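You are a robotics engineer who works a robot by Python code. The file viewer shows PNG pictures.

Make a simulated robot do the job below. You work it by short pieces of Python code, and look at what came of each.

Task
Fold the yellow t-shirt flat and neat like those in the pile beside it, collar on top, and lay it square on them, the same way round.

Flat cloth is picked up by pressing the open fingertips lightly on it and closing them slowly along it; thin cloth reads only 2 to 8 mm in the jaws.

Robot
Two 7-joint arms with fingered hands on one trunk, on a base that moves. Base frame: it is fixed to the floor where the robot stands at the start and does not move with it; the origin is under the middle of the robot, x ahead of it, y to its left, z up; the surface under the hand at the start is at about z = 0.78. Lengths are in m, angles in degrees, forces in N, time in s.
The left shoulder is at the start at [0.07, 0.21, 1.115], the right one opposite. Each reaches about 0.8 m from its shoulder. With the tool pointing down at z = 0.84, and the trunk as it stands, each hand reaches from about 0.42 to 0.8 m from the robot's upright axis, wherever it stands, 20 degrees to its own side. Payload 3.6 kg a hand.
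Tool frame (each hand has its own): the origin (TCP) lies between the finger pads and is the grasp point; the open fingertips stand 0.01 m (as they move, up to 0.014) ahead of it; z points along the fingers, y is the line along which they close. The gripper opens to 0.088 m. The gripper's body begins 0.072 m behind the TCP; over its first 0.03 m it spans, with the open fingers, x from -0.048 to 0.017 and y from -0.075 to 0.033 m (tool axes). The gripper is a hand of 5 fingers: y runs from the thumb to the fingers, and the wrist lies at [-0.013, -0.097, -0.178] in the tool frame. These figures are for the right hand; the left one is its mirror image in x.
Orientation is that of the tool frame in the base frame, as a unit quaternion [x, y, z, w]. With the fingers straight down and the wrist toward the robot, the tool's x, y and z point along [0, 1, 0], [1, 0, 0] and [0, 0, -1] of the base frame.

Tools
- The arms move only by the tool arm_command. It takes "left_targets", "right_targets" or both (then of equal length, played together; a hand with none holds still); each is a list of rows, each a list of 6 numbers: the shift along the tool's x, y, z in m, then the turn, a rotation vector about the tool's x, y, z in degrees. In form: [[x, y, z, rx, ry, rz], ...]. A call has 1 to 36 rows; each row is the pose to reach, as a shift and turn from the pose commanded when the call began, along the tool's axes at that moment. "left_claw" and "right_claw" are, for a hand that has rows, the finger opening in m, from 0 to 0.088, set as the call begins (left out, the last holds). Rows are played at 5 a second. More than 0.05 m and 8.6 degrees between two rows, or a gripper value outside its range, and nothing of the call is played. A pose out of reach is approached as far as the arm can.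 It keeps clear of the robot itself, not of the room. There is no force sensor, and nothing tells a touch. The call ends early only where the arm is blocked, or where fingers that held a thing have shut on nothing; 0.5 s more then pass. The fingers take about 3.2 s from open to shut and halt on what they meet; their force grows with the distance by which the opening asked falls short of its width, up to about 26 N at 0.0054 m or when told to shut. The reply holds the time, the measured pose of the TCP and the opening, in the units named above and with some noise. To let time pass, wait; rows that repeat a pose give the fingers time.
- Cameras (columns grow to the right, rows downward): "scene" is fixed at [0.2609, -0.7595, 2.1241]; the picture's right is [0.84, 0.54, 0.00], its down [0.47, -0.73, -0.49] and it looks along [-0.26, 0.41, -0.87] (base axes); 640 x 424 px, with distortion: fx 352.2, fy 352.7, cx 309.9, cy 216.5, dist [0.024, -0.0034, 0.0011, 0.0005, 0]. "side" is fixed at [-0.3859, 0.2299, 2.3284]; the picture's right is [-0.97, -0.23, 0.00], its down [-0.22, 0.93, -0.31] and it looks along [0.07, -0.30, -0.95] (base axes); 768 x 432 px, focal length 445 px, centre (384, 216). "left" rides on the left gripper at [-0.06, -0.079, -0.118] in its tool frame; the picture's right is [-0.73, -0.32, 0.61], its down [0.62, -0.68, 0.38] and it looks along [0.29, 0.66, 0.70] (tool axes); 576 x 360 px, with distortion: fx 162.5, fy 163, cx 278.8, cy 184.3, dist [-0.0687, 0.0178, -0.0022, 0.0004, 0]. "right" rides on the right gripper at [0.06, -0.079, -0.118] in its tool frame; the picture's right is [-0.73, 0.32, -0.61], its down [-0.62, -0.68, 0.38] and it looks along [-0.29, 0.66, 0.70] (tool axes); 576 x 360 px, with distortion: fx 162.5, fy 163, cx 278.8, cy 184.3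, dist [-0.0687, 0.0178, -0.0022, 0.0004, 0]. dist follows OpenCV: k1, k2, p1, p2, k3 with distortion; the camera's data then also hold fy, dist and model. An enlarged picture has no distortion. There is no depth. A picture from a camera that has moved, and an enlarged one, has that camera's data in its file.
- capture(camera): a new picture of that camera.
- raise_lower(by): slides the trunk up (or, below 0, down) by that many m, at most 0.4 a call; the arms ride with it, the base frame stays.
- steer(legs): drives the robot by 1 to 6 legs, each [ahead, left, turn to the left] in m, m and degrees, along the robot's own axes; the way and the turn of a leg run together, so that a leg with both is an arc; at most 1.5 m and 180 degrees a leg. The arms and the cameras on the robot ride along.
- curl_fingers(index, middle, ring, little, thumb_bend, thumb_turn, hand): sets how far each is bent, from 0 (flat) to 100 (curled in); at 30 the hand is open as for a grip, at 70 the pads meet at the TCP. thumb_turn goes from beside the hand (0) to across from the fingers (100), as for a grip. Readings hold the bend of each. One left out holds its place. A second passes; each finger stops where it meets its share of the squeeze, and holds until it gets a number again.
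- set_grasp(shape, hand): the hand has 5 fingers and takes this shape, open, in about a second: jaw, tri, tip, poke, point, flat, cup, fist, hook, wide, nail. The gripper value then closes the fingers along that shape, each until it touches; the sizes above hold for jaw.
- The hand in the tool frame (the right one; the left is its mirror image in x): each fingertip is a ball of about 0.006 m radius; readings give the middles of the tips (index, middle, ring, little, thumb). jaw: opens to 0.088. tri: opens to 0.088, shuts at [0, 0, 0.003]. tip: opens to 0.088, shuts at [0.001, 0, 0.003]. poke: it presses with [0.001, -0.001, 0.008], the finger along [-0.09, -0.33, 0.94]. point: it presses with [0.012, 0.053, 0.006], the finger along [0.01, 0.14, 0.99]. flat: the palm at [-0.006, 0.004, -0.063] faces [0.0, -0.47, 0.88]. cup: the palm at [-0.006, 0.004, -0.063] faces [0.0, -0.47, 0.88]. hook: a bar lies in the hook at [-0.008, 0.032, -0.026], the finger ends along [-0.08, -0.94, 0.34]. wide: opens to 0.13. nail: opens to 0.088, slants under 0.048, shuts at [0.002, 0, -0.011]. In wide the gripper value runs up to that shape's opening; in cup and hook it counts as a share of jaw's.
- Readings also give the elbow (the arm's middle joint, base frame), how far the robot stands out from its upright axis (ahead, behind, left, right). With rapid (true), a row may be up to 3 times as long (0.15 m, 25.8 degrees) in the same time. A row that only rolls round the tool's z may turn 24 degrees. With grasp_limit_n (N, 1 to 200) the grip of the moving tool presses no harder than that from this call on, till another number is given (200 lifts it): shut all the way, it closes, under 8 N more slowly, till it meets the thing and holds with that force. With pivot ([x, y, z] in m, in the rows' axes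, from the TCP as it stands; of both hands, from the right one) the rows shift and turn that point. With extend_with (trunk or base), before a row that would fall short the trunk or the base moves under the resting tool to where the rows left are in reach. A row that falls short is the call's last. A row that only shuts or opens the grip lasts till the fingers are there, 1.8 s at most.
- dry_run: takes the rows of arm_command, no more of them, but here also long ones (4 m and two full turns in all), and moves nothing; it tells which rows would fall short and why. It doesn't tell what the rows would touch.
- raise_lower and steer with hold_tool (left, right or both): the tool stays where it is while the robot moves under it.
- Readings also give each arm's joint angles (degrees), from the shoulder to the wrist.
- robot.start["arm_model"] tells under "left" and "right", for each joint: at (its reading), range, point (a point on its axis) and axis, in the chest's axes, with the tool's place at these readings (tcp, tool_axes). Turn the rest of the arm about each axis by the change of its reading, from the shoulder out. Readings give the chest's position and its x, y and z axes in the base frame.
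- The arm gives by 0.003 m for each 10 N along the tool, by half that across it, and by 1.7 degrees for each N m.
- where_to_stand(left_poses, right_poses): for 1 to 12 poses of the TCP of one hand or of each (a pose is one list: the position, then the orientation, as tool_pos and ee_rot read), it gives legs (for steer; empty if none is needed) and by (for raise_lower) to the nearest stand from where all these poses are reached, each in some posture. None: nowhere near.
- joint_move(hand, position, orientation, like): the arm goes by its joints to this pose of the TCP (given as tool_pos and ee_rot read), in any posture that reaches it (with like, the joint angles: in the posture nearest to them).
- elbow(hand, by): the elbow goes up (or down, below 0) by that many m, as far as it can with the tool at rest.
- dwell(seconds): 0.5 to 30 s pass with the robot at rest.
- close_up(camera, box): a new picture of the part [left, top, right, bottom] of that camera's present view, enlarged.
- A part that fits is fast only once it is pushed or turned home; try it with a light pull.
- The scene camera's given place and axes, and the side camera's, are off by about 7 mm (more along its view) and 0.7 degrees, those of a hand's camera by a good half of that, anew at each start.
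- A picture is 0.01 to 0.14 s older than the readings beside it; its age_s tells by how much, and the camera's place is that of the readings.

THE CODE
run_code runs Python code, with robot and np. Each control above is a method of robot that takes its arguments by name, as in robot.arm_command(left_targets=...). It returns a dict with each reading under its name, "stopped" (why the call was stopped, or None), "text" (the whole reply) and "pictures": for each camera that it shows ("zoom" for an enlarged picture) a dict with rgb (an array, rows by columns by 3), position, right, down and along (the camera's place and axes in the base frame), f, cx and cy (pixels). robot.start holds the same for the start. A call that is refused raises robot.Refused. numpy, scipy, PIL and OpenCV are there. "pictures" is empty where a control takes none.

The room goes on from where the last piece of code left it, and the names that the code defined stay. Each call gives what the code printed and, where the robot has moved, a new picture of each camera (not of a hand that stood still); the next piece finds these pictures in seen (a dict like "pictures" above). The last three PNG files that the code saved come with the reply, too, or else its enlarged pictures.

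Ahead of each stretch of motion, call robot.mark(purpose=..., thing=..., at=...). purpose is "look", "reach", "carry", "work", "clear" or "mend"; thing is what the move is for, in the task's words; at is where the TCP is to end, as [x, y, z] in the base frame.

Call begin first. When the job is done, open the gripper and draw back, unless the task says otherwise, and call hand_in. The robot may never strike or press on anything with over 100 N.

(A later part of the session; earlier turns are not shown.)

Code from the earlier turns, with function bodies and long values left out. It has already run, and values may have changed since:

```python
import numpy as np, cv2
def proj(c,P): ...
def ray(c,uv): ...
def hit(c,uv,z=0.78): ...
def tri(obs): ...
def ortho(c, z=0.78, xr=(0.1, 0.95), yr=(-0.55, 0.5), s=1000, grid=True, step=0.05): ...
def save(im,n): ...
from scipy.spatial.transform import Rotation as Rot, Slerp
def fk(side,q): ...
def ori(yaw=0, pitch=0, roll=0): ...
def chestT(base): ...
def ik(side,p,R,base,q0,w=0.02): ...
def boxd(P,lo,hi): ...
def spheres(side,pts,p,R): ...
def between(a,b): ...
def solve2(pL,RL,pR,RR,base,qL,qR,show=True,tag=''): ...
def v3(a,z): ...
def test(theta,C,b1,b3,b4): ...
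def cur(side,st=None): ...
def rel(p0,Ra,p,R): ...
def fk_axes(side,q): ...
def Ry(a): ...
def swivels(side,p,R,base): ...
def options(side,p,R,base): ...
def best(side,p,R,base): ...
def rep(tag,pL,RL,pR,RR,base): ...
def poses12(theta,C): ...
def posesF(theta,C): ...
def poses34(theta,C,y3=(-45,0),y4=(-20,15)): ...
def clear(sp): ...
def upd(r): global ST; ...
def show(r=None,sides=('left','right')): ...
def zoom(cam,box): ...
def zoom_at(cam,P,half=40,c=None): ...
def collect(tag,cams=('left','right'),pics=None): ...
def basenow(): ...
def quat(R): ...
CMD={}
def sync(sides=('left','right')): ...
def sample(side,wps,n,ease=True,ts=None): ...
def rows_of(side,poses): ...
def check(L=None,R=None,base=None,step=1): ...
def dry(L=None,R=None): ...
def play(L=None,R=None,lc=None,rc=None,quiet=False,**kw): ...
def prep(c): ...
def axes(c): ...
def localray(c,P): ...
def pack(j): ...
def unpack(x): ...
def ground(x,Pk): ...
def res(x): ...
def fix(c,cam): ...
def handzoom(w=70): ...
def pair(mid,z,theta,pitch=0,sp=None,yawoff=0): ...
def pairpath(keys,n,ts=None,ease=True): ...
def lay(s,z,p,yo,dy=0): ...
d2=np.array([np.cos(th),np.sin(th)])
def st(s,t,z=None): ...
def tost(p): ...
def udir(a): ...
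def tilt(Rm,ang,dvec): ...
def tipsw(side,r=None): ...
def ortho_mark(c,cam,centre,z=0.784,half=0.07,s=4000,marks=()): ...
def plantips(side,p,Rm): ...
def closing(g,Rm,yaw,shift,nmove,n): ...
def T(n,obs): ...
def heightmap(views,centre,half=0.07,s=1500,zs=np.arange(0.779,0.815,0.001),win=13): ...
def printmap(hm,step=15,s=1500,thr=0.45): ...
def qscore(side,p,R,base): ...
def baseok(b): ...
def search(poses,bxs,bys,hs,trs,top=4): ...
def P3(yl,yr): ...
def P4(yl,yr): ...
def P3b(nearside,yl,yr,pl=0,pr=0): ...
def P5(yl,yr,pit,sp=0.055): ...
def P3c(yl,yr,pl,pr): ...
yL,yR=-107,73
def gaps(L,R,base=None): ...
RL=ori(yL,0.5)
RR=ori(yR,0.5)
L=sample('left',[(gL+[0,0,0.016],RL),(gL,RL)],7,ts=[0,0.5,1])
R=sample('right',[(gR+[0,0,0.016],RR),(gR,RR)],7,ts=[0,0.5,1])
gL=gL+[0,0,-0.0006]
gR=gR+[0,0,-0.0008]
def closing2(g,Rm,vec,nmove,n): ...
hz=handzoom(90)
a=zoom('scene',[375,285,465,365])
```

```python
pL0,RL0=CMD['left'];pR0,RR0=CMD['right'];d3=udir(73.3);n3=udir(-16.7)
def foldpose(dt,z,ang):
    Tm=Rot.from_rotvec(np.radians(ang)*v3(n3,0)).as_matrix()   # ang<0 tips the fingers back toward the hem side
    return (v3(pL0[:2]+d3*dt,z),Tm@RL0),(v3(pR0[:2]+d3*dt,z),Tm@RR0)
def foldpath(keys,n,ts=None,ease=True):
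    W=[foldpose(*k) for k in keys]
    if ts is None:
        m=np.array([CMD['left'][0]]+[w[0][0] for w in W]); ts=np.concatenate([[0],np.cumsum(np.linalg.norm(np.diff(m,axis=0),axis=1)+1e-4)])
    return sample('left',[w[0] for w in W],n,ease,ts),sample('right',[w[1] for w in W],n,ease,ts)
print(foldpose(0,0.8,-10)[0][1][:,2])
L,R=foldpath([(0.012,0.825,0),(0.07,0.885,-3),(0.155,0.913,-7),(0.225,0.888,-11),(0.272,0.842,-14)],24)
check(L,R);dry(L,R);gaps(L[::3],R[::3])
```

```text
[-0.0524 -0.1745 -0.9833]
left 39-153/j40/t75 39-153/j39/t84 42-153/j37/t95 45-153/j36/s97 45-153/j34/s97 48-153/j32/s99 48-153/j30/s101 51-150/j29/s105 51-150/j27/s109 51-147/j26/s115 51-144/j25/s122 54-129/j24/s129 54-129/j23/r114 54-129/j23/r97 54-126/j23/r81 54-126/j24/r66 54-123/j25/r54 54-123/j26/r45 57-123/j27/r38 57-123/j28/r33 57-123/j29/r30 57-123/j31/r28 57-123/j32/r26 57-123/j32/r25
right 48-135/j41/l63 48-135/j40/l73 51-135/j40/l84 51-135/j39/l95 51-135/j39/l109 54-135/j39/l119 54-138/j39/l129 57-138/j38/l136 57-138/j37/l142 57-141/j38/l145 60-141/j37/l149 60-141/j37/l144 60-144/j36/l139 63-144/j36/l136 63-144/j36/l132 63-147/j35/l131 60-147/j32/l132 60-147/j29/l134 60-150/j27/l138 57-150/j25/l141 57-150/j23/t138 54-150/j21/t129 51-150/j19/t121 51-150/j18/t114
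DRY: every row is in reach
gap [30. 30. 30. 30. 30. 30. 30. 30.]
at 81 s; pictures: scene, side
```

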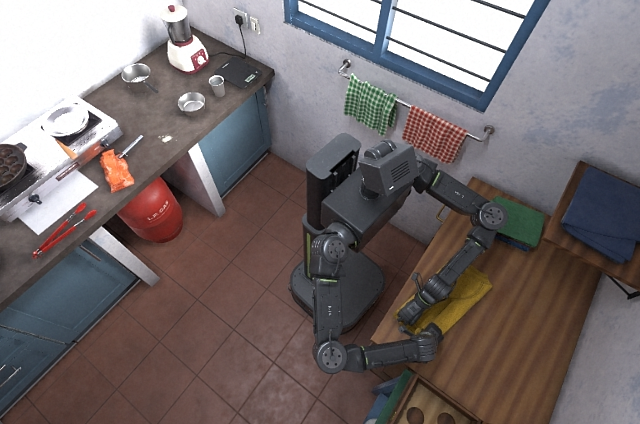

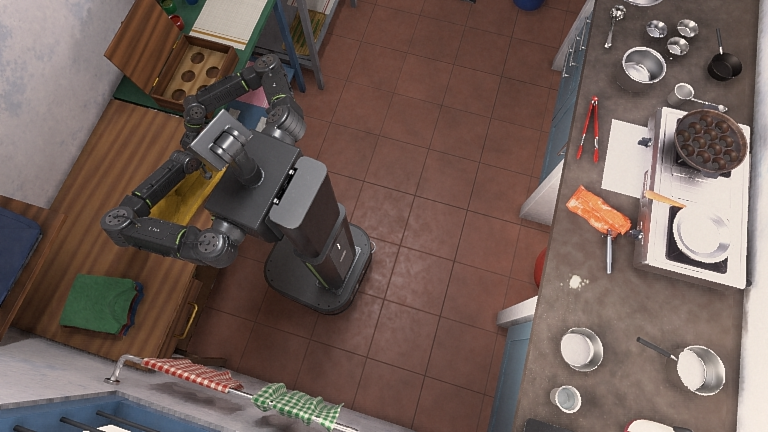

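```python
robot.mark(purpose='work',thing='yellow t-shirt (fold in half, hem to collar)',at=[float(x) for x in foldpose(0.297,0.812,-15)[1][0]])
L,R=foldpath([(0.012,0.825,0),(0.07,0.885,-3),(0.165,0.912,-7)],14)
play(L,R)
hz=handzoom(140)
a=zoom('scene',[385,235,520,370]);save(a['rgb'],'a.png')
save(ortho(fix(a,'scene'),z=0.786,xr=(0.3,0.75),yr=(-0.5,0.15),s=1600),'c.png')
```

```text
stopped None clock 85.4 base [0.0362, -0.1366, -10.2] chest [0.0414, -0.1393, 1.1162]
left [0.424, -0.1517, 0.9114] [-106.9    7.4    0.1] w 0.0 q [91.2, 51.8, -99.2, 122.2, 112.2, -44.4, -38.8] el [0.391, 0.238, 1.116] bend [68.0, 70.0, 71.0, 72.0, 69.0, 100.0]
right [0.522, -0.1692, 0.9105] [72.9 -6.5 -0. ] w 0.0 q [77.5, 19.7, -76.8, 93.4, 84.6, -69.4, -12.2] el [0.345, -0.485, 1.058] bend [70.0, 71.0, 72.0, 72.0, 65.0, 100.0]
  err mm left [-0.2  0.3 -0.6] tips [[-0.0061, 0.0044, 0.0043], [0.0087, 0.0044, 0.0042], [0.023, 0.0007, 0.0008], [0.0347, -0.0009, -0.0102], [0.0001, -0.0098, 0.0029]]
  err mm right [ 1.   0.7 -1.5] tips [[0.0055, 0.0018, 0.0037], [-0.0101, -0.0004, 0.0033], [-0.0241, -0.0031, 0.0], [-0.0361, 0.0003, -0.0097], [0.0008, -0.0138, 0.0032]]
at 85 s; pictures: scene, right, left, side, hands.png, a.png, c.png
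```

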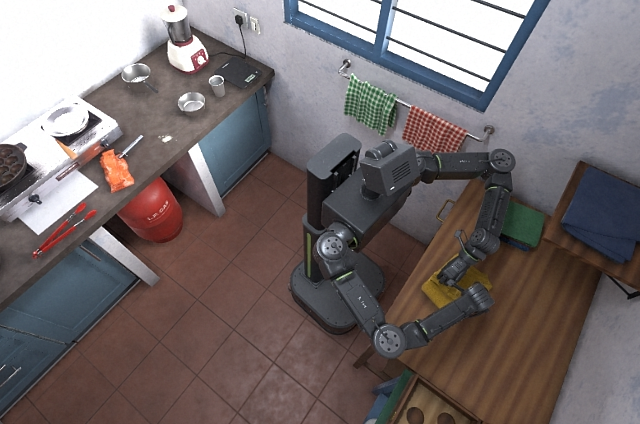

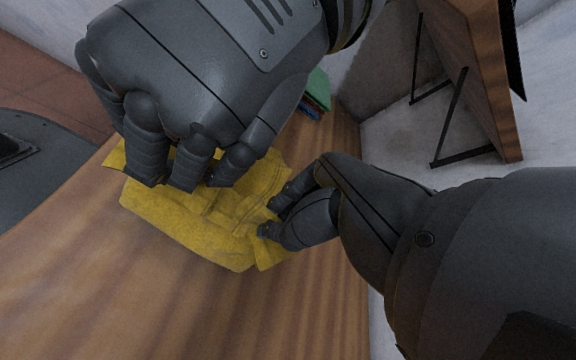

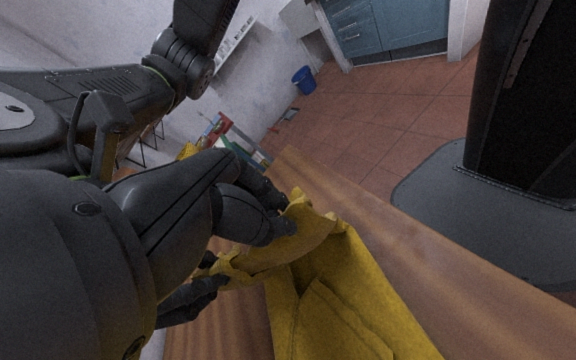

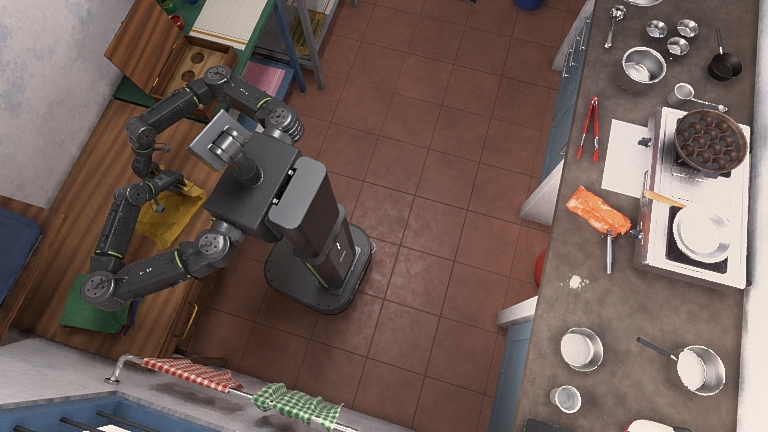

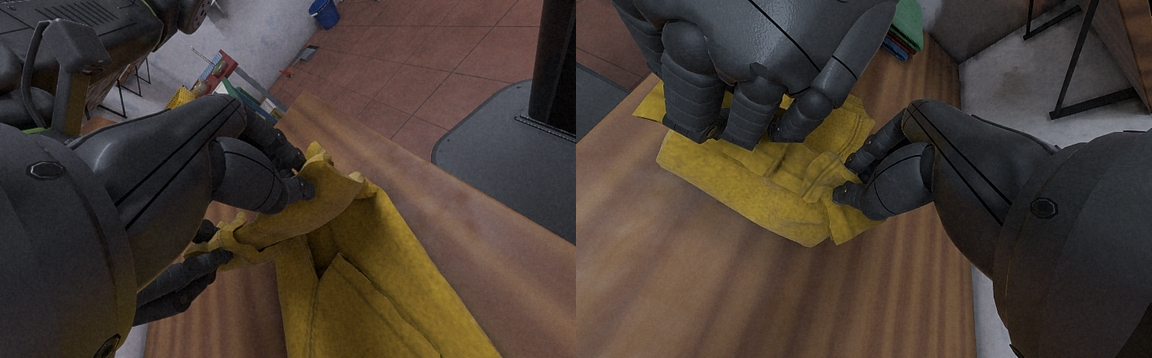

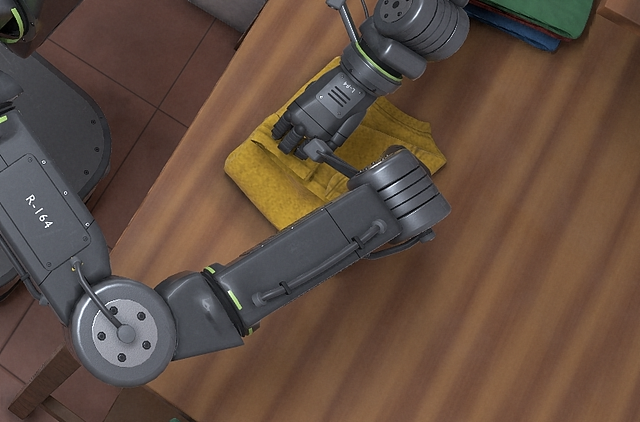

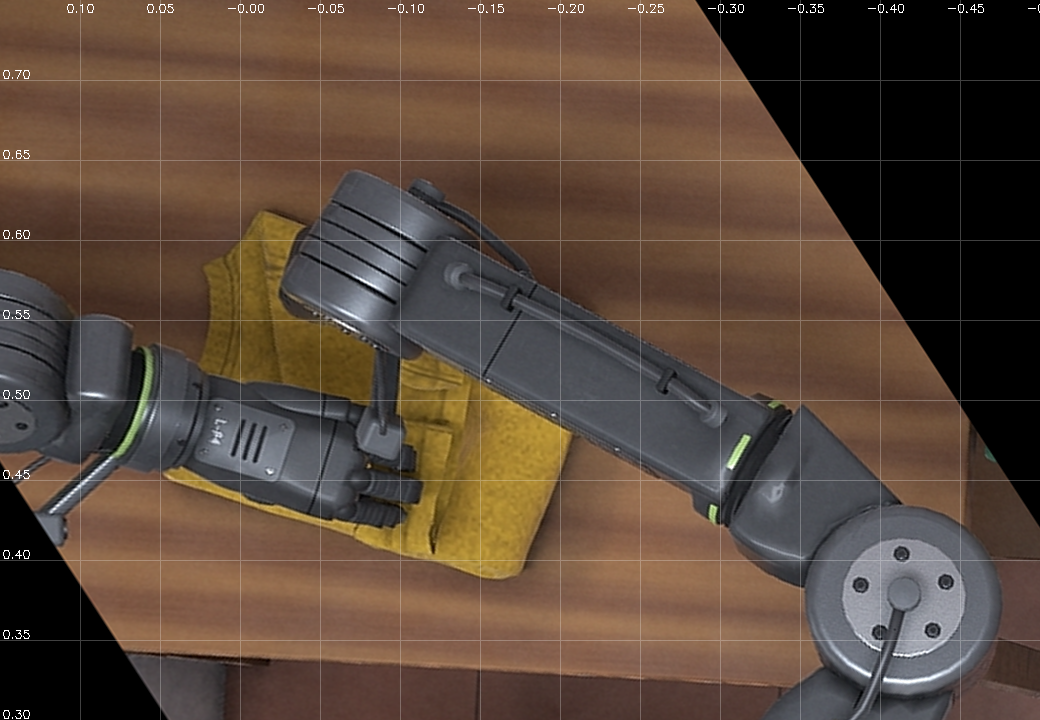

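```python
L,R=foldpath([(0.228,0.887,-11),(0.272,0.845,-14),(0.290,0.817,-15)],13)
dry(L,R)
play(L,R)
hz=handzoom(140)
a=zoom('scene',[410,240,510,330]);b=zoom('side',[115,170,225,270]);save(np.hstack([a['rgb'],b['rgb'][:422]]),'a.png')
kw=dict(z=0.79,xr=(0.35,0.68),yr=(-0.26,0.12),s=1700)
save(np.hstack([ortho(fix(a,'scene'),**kw),ortho(fix(b,'side'),**kw)]),'c.png')
```

```text
DRY: every row is in reach
stopped None clock 88.4 base [0.0362, -0.1366, -10.2] chest [0.0413, -0.138, 1.1154]
left [0.4595, -0.0314, 0.8166] [-107.    15.3   -0.2] w 0.0 q [72.2, 67.4, -96.5, 107.9, 132.3, -49.8, -84.0] el [0.325, 0.3, 1.068] bend [68.0, 70.0, 71.0, 72.0, 69.0, 100.0]
right [0.5576, -0.0495, 0.8148] [ 72.7 -14.6  -0. ] w 0.0 q [75.3, -10.3, -87.7, 55.7, 82.0, -64.4, -18.2] el [0.367, -0.326, 1.041] bend [70.0, 72.0, 72.0, 72.0, 65.0, 100.0]
  err mm left [-0.6  0.9 -0.4] tips [[-0.0061, 0.0044, 0.0043], [0.0087, 0.0044, 0.0042], [0.023, 0.0007, 0.0008], [0.0347, -0.0009, -0.0102], [0.0001, -0.0098, 0.0029]]
  err mm right [ 0.7  0.6 -2.2] tips [[0.0055, 0.0018, 0.0037], [-0.0101, -0.0004, 0.0033], [-0.0231, -0.0026, 0.0], [-0.0361, 0.0003, -0.0097], [0.0008, -0.0138, 0.0032]]
at 88 s; pictures: scene, right, left, side, hands.png, a.png, c.png
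```

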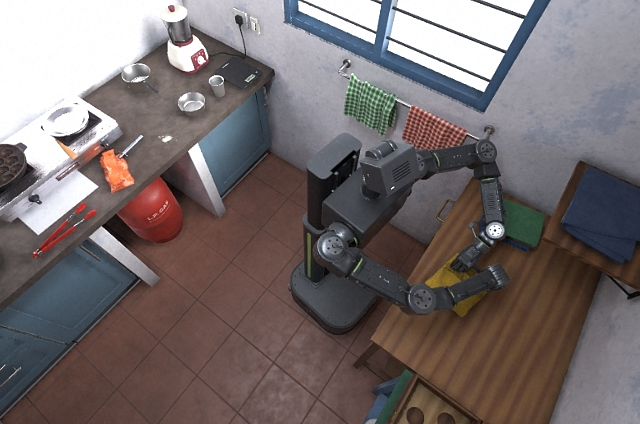

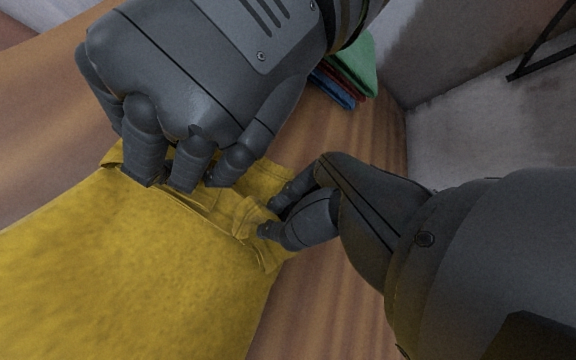

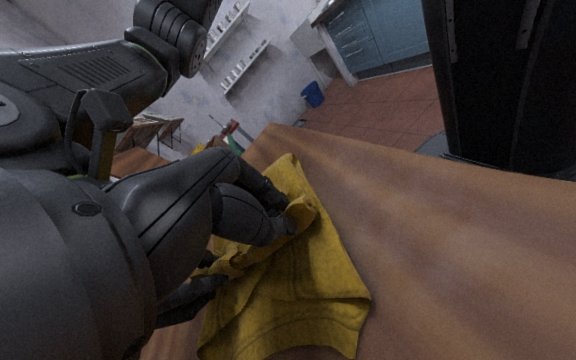

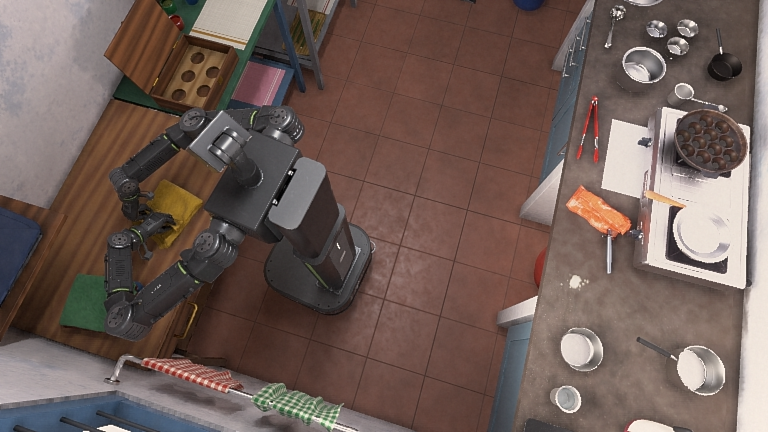

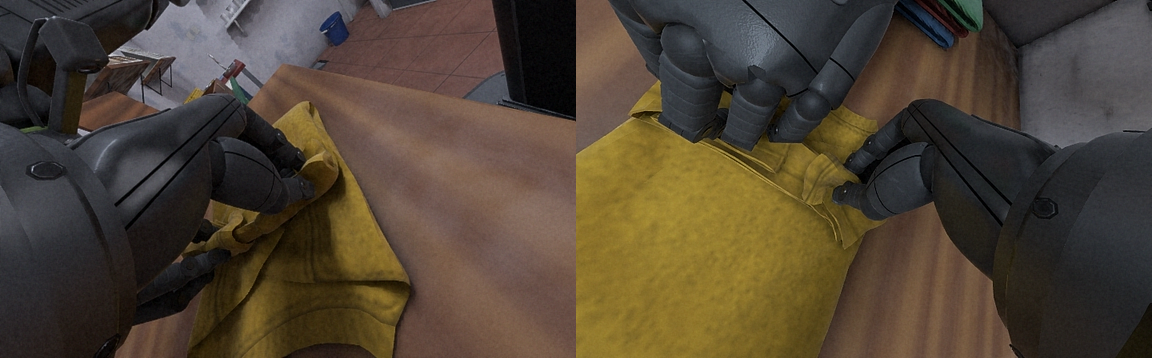

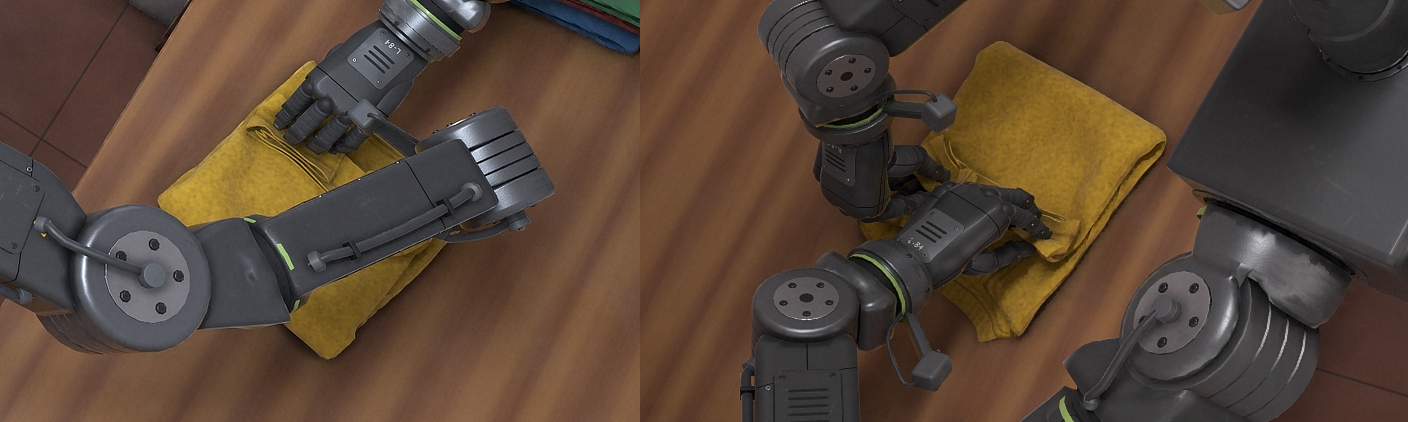

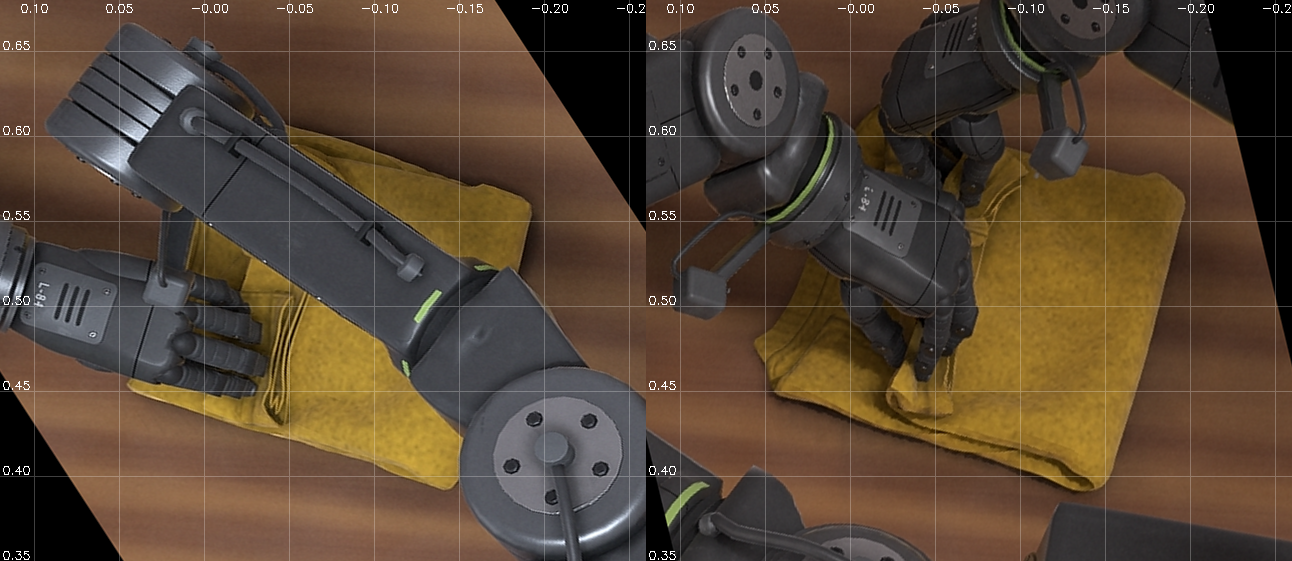

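```python
keys=[(0.287,0.8135,-14),(0.298,0.812,-9),(0.325,0.8115,-3),(0.348,0.8135,0),(0.352,0.83,0),(0.335,0.87,0)]
L,R=foldpath(keys,20,ts=[0,2,6,11,15,17,20],ease=False)
R=[(p+[0,0,0.004*min(1,(i+1)/3)],Rm) for i,(p,Rm) in enumerate(R)]
check(L,R)
t_=robot.dry_run(left_targets=rows_of('left',L),right_targets=rows_of('right',R))['text']
if 'every row is in reach' in t_:
    robot.mark(purpose='clear',thing='yellow t-shirt (half fold)',at=[float(x) for x in R[-1][0]])
    play(L,R,lc=0.028,rc=0.028)
    hz=handzoom(140)
    a=zoom('scene',[410,240,510,330]);b=zoom('side',[115,170,225,270]);save(np.hstack([a['rgb'],b['rgb'][:422]]),'a.png')
    save(np.hstack([ortho(fix(a,'scene'),**kw),ortho(fix(b,'side'),**kw)]),'c.png')
else: print(t_)
```

```text
left 57-123/j32/r22 57-123/j32/r23 57-123/j32/r23 60-126/j33/r23 60-123/j34/r22 60-123/j33/r22 60-123/j35/r21 63-123/j34/r20 63-123/j33/r19 63-123/j33/r18 66-123/j32/r17 66-123/j31/r16 66-123/j30/r14 69-123/j30/r13 69-120/j29/r12 69-120/j28/r11 72-120/j28/r9 72-120/j27/r9 72-117/j27/r9 72-117/j25/r10
right 42-147/j14/t88 42-150/j14/t88 39-150/j15/t90 36-147/j15/t89 33-147/j15/t89 30-147/j16/t90 24-144/j15/t90 21-144/j15/t90 15-144/j15/t90 15-141/j14/t90 15-141/j13/t90 18-141/j12/t90 18-138/j11/t91 21-138/j10/t92 21-138/j10/t93 24-138/j9/t99 24-138/j9/t109 24-138/j10/s108 21-138/j12/s110 21-138/j15/s113
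stopped None clock 92.9 base [0.0362, -0.1366, -10.2] chest [0.0412, -0.1381, 1.1154]
left [0.472, 0.0117, 0.8695] [-107.     0.5   -0. ] w 0.03 q [85.4, 71.6, -97.2, 113.8, 118.2, -60.7, -66.2] el [0.314, 0.312, 1.102] bend [57.0, 57.0, 57.0, 58.0, 57.0, 100.0]
right [0.571, -0.0063, 0.8715] [72.9  0.3  0.2] w 0.0286 q [78.6, -8.7, -85.4, 59.4, 88.5, -53.8, -19.0] el [0.372, -0.336, 1.059] bend [58.0, 57.0, 57.0, 57.0, 57.0, 100.0]
  err mm left [-1.1  0.9 -0.5] tips [[-0.0051, 0.0195, 0.0033], [0.009, 0.0206, 0.0038], [0.0233, 0.0211, -0.0004], [0.0359, 0.0226, -0.0108], [-0.0002, -0.0198, 0.0013]]
  err mm right [ 1.2  0.7 -2.5] tips [[0.0049, 0.0202, 0.0037], [-0.0092, 0.02, 0.0027], [-0.0237, 0.0212, 0.0005], [-0.0363, 0.022, -0.0097], [0.0004, -0.0213, 0.003]]
at 93 s; pictures: scene, right, left, side, hands.png, a.png, c.png
```

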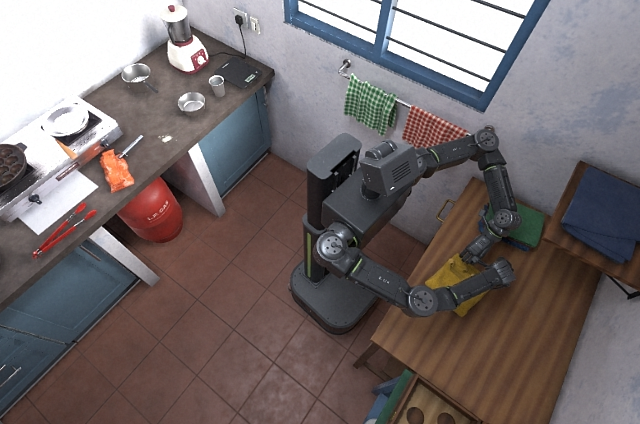

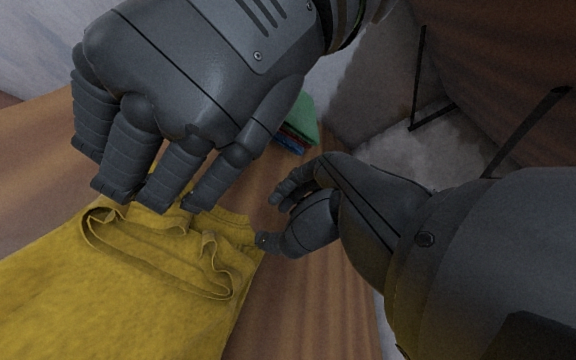

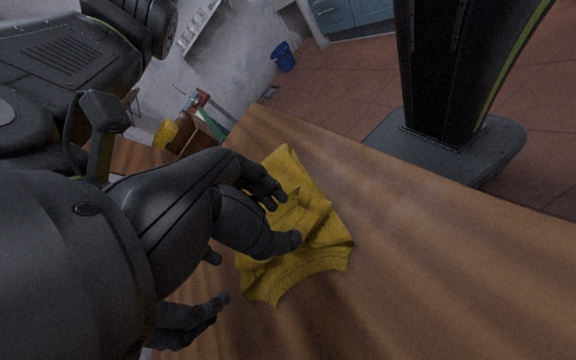

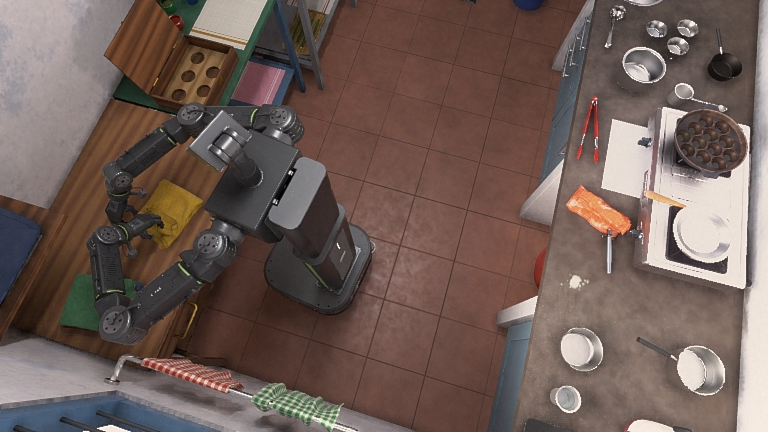

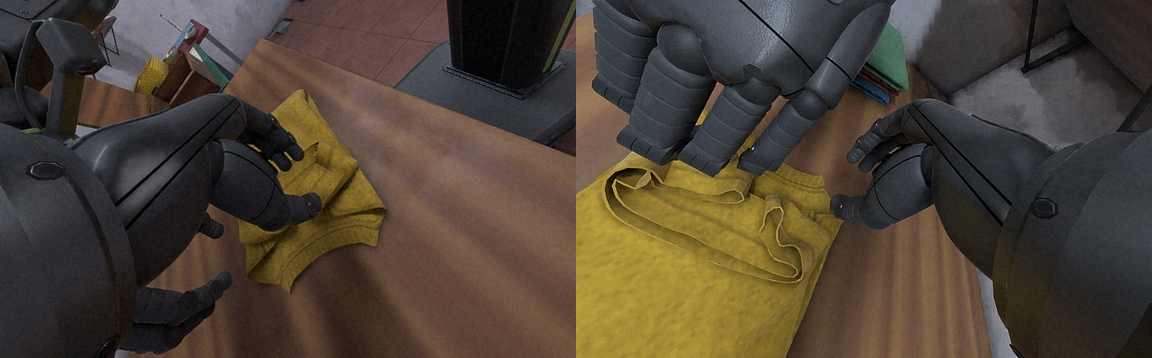

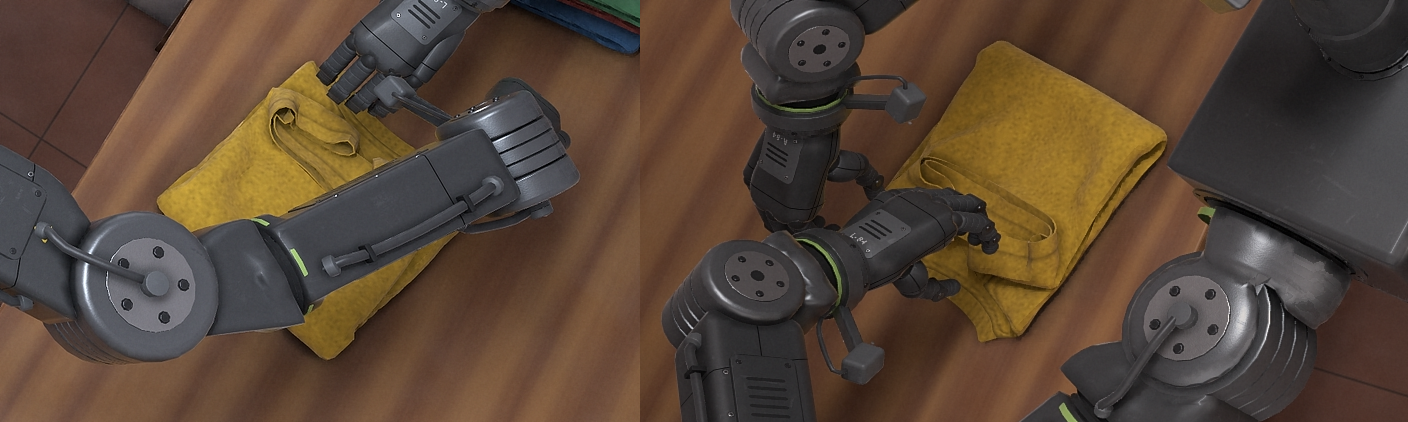

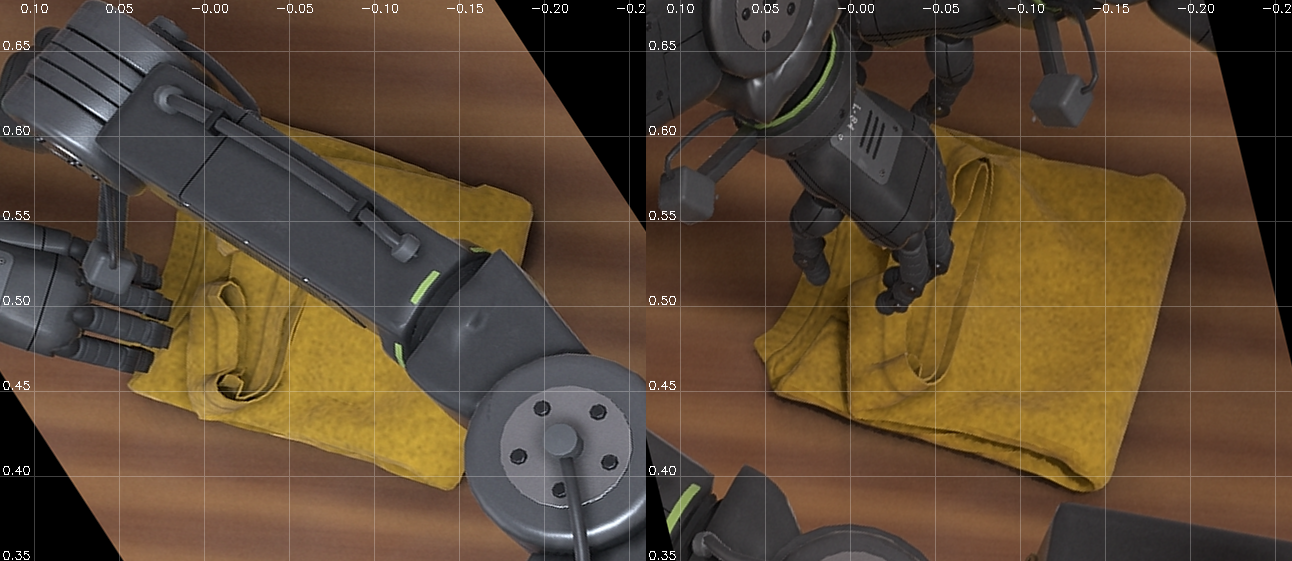

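```python
a=zoom('right',[60,170,280,320]);b=zoom('left',[220,150,370,320]);c=zoom('scene',[440,250,485,290]);d_=zoom('side',[135,200,195,255])
save(np.hstack([a['rgb'],b['rgb']]),'a.png');save(np.hstack([c['rgb'],d_['rgb'][:422]]),'b.png')
```

```text
at 93 s; pictures: a.png, b.png
```

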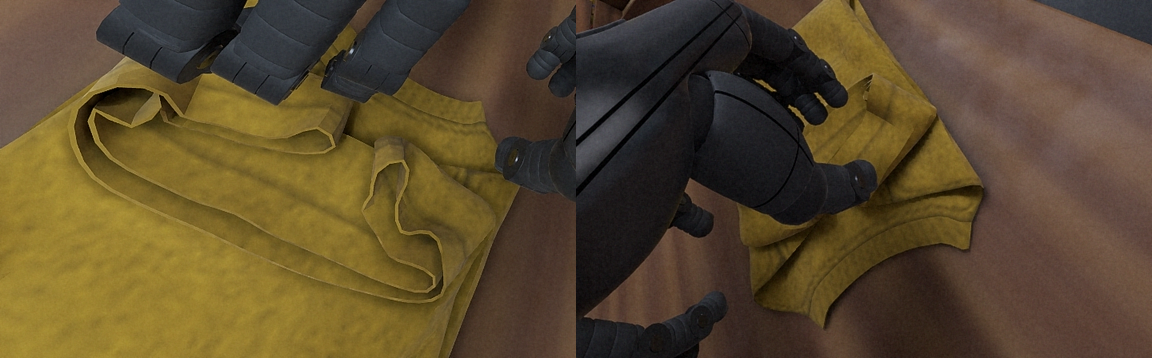

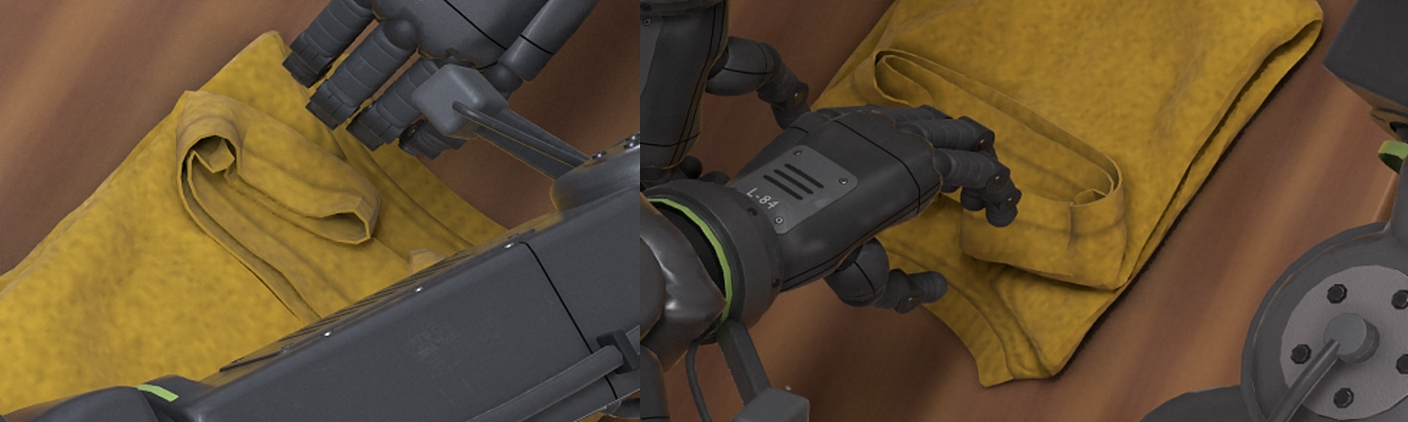

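```python
A_,B_,C_,D_=fix(a,'right'),fix(b,'left'),fix(c,'scene'),fix(d_,'side')
T('near end',[(A_,(72,118)),(C_,(178,150)),(D_,(1122-640,185))])
T('far end',[(A_,(443,290)),(D_,(876-640,55))])
T('flap1 seam end',[(A_,(334,148)),(C_,(372,237))])
T('near apex',[(C_,(188,92)),(D_,(1122-640,289)),(B_,(937-576,112))])
e_=fix(zoom('right',[0,200,260,360]),'right');f_=fix(zoom('side',[135,175,210,235]),'side');g_=fix(zoom('scene',[420,255,495,320]),'scene')
printmap(heightmap([e_,f_,g_],(0.49,-0.11),half=0.1,zs=np.arange(0.779,0.83,0.001)))
```

```text
near end [ 0.4391 -0.0398  0.8171] st [ 0.0159 -0.093 ] [2.8 3.  2.2]
far end [ 0.5818 -0.0773  0.7987] st [ 0.1634 -0.0904] [0.1 0.1]
flap1 seam end [ 0.5113 -0.0325  0.8213] st [ 0.0834 -0.0664] [1.3 1.3]
near apex [0.4359 0.002  0.7884] st [ 0.0015 -0.0536] [1.4 2.4 1.7]
        -10   -20   -30   -40   -50   -60   -70   -80   -90  -100  -110  -120  -130  -140  -150  -160  -170  -180  -190  -200
  590     .     .     .     .     .    32    31     .    24     2    10     .     .     .     .     .     .     .     .     .
  580     .     .     .     .     .     .    25    25    25     .     .     .     .     .     .     .     .     .     .     .
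  570     .     .     .     .    44     .    26    25    17     9     .     .    17    20     .     .     .     .     .     .
  560     .     .     .     .     .    36    28    16    10    10     9     .     .     .    23    25    25    26     .     .
  550     .     .     .     .     .    30    26    10    10     .     .     .     .     .     .    33    33     .    15     .
  540     .     .     .     .     .     .    16    11    11     .     .     .     .     .     .     .     .    14     .     .
  530     .     .     .     .     .     .    15    12    12     .     .     .     .     .     .     .     .     .     .     .
  520     .     .     .     .     .     .    14    11     9    11     .     .     .     .     .     .     .     .     .     .
  510     .     .     .     .     .    -1    17    10     9     .     .     .     .     .     .     .     .     .     .     .
  500     .     .    44     .     .    29    -1    13    11     .     .     .     .     .     .     .     .     .     .     .
  490    10     .     .     .     .    31    26     .     .    13     .     .     .     .     .     .     .     .     .     .
  480     6    26    30     .    30    31    27     .     .     .     .     .     .     .     .     .     .     .     .     .
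  470    26     .     .    24    30    31     .     .     .     .     .     .     .     .     .     .     .     .     .     .
  460    42     .     .     .    30    30     .     .     .     .     .     .     .     .     .     .     .     .     .     .
  450    36    24     .     .    30    21     .     .     .    23    21     .     .     .     .     .     .     .     .     .
  440     .     .    44     .    31    21     .     .    24    22     5    29     .     .     .     .     .     .     .     .
  430     .     .     5    18    20    24    28    29     .    31    31    32    32    31     .     .     .     .     .     .
  420     .     .     .     .     .     .     6    25    30    32    32    33    33    31    21     .     .     .     .     .
  410     .     .     .     .     .     .     .     .     .     .     .    31    31    29    15     .     .     .     .     .
  400     .     .     .     .     .     .     .     .     .     .     .     .     4    18     .     .     .     .     .     .
at 93 s; pictures: 217_zoom.png, 218_zoom.png, 219_zoom.png
```

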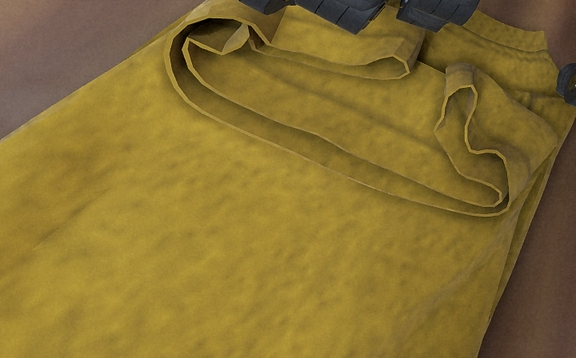

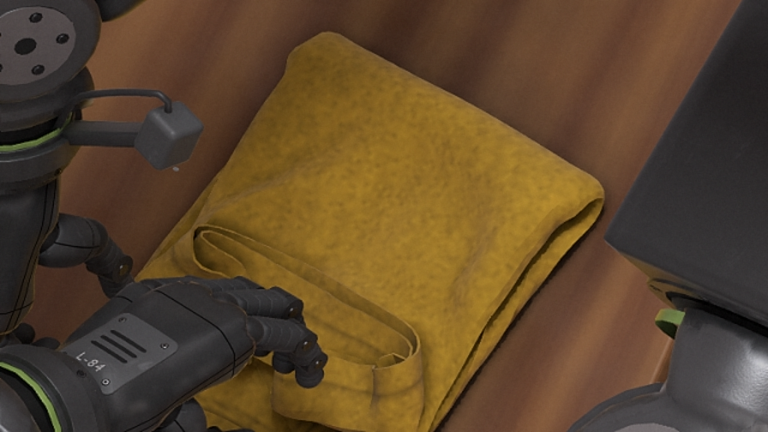

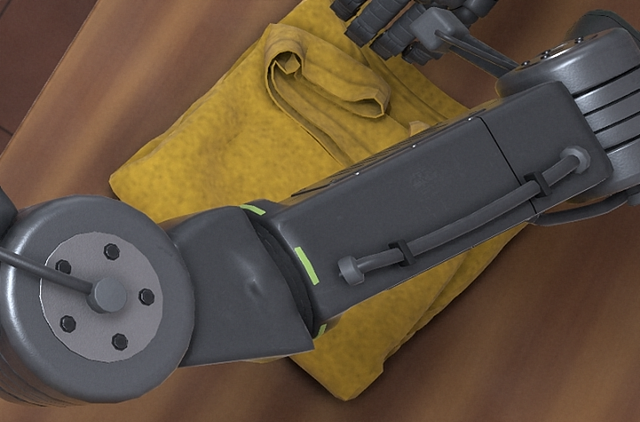

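```python
CMD['left']=(CMD['left'][0]+[0,0,-0.0011],CMD['left'][1]);CMD['right']=(CMD['right'][0]+[0.0008,0.0005,-0.003],CMD['right'][1])
RL=ori(-107,0.5);RR=ori(73,0.5)
L=sample('left',[(st(0.033,-0.095,0.855),RL),(st(0.033,-0.122,0.825),RL),(st(0.033,-0.12,0.811),RL)],9)
R=sample('right',[(st(0.135,-0.095,0.855),RR),(st(0.135,-0.122,0.822),RR),(st(0.135,-0.12,0.8035),RR)],9)
dry(L,R)
robot.mark(purpose='work',thing='yellow t-shirt (smooth the hem flat)',at=[float(x) for x in st(0.135,0.0,0.808)])
play(L,R,lc=0.013,rc=0.013,quiet=True)
Lk=[(st(0.033,-0.09,0.810),RL),(st(0.034,-0.055,0.809),RL),(st(0.035,-0.025,0.8065),RL),(st(0.035,0.004,0.806),RL),(st(0.035,0.01,0.825),RL),(st(0.03,-0.02,0.865),ori(-100,0))]
Rk=[(st(0.135,-0.09,0.8035),RR),(st(0.135,-0.055,0.806),RR),(st(0.135,-0.025,0.807),RR),(st(0.135,0.0,0.807),RR),(st(0.135,0.005,0.826),RR),(st(0.137,-0.03,0.865),RR)]
ts=[0,3.5,7.5,11,14.5,16.5,20]
L=sample('left',Lk,20,ease=False,ts=ts);R=sample('right',Rk,20,ease=False,ts=ts)
t_=robot.dry_run(left_targets=rows_of('left',L),right_targets=rows_of('right',R))['text']
if 'every row is in reach' in t_:
    play(L,R)
    hz=handzoom(140)
    a=zoom('scene',[410,240,510,330]);b=zoom('side',[115,170,225,270]);save(np.hstack([a['rgb'],b['rgb'][:422]]),'a.png')
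    save(np.hstack([ortho(fix(a,'scene'),**kw),ortho(fix(b,'side'),**kw)]),'c.png')
else: print(t_)
```

```text
DRY: every row is in reach
stopped None clock 99.9 base [0.0362, -0.1366, -10.2] chest [0.0413, -0.138, 1.1156]
left [0.4717, 0.0274, 0.8655] [-99.8  -0.    0. ] w 0.0135 q [82.7, 75.8, -95.2, 116.0, 115.0, -57.9, -60.8] el [0.295, 0.323, 1.1] bend [64.0, 64.0, 64.0, 64.0, 63.0, 100.0]
right [0.5729, -0.0116, 0.8655] [72.9  0.3  0.2] w 0.0135 q [77.6, -8.1, -84.9, 59.5, 87.9, -53.8, -19.8] el [0.371, -0.339, 1.054] bend [65.0, 64.0, 64.0, 64.0, 63.0, 100.0]
  err mm left [-0.8  0.8  0.5] tips [[-0.0049, 0.0132, 0.0038], [0.0085, 0.0117, 0.003], [0.0231, 0.0133, 0.0], [0.0365, 0.0152, -0.0116], [0.0, -0.0126, 0.0021]]
  err mm right [0.1 0.4 0.5] tips [[0.0053, 0.0119, 0.0023], [-0.0085, 0.0126, 0.0038], [-0.0232, 0.0132, -0.0009], [-0.0361, 0.014, -0.0098], [0.001, -0.0131, 0.0017]]
at 100 s; pictures: scene, right, left, side, hands.png, a.png, c.png
```

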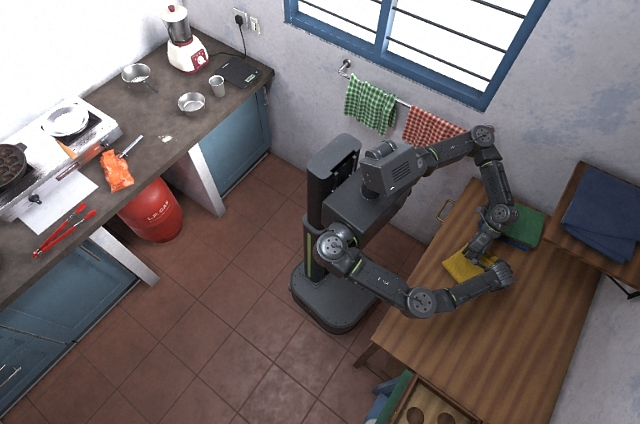

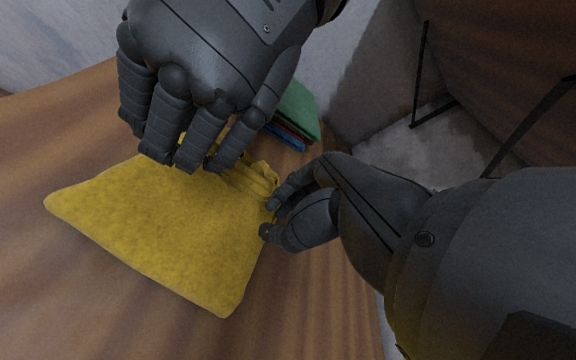

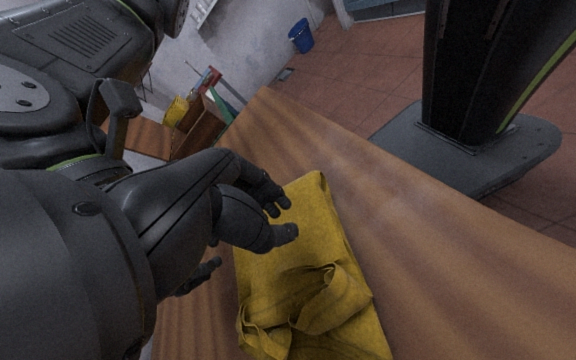

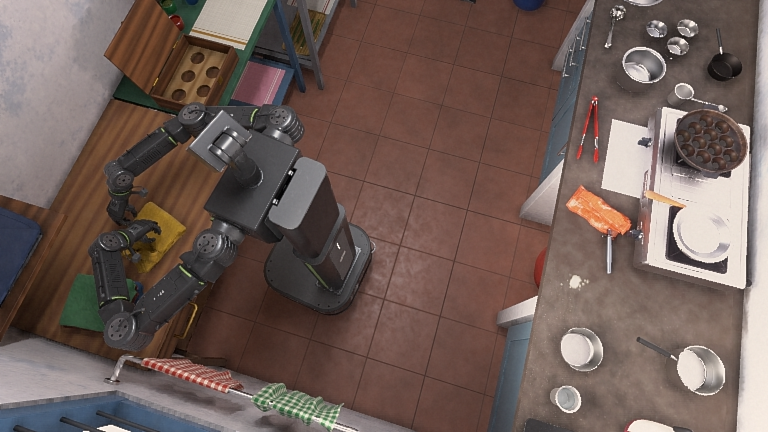

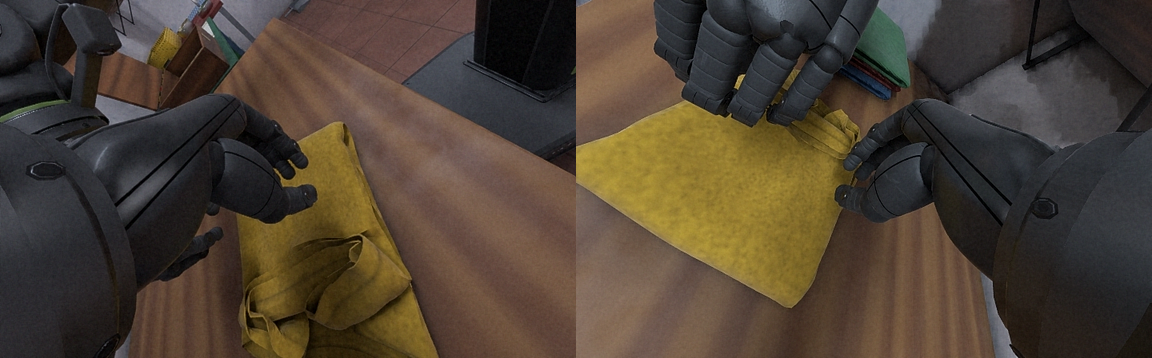

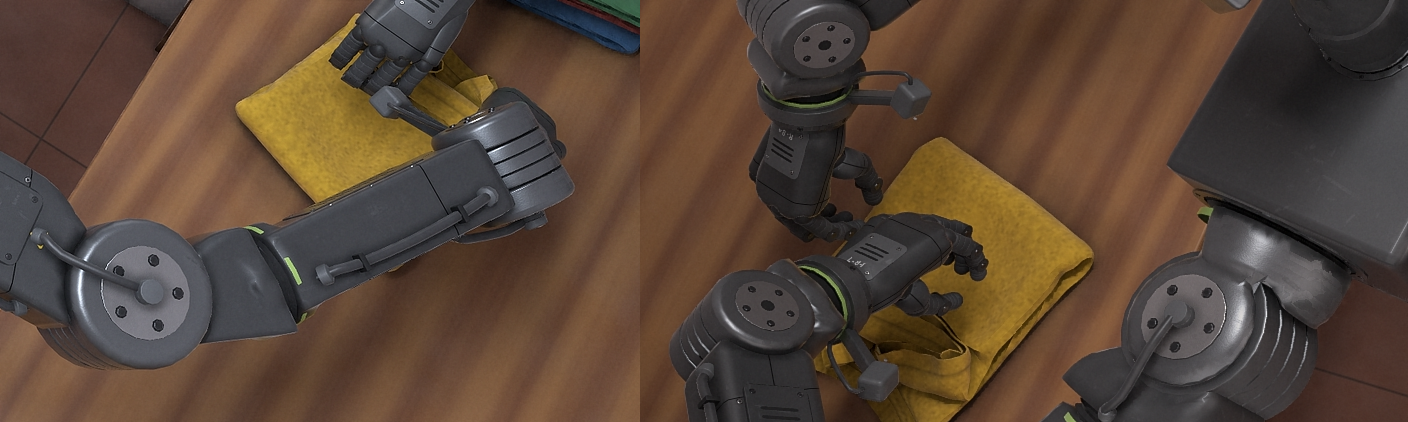

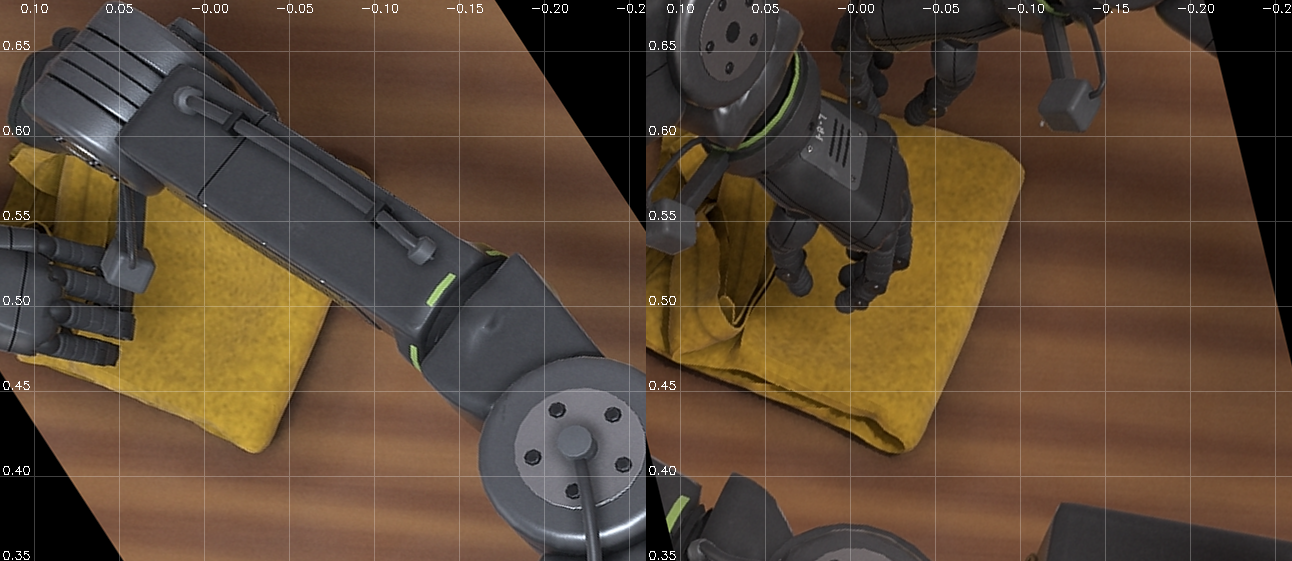

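```python
a=zoom('left',[210,240,420,360]);b=zoom('right',[180,110,320,220]);c=zoom('scene',[455,215,530,285]);d_=zoom('side',[100,225,185,310])
save(np.hstack([a['rgb'],b['rgb']]),'a.png');save(np.hstack([c['rgb'],d_['rgb'][:422]]),'b.png')
kw=dict(z=0.79,xr=(0.38,0.74),yr=(-0.13,0.27),s=1600)
save(np.hstack([ortho(fix(seen['left'],'left'),**kw),ortho(fix(seen['right'],'right'),**kw)]),'c.png')
```

```text
at 100 s; pictures: a.png, b.png, c.png
```

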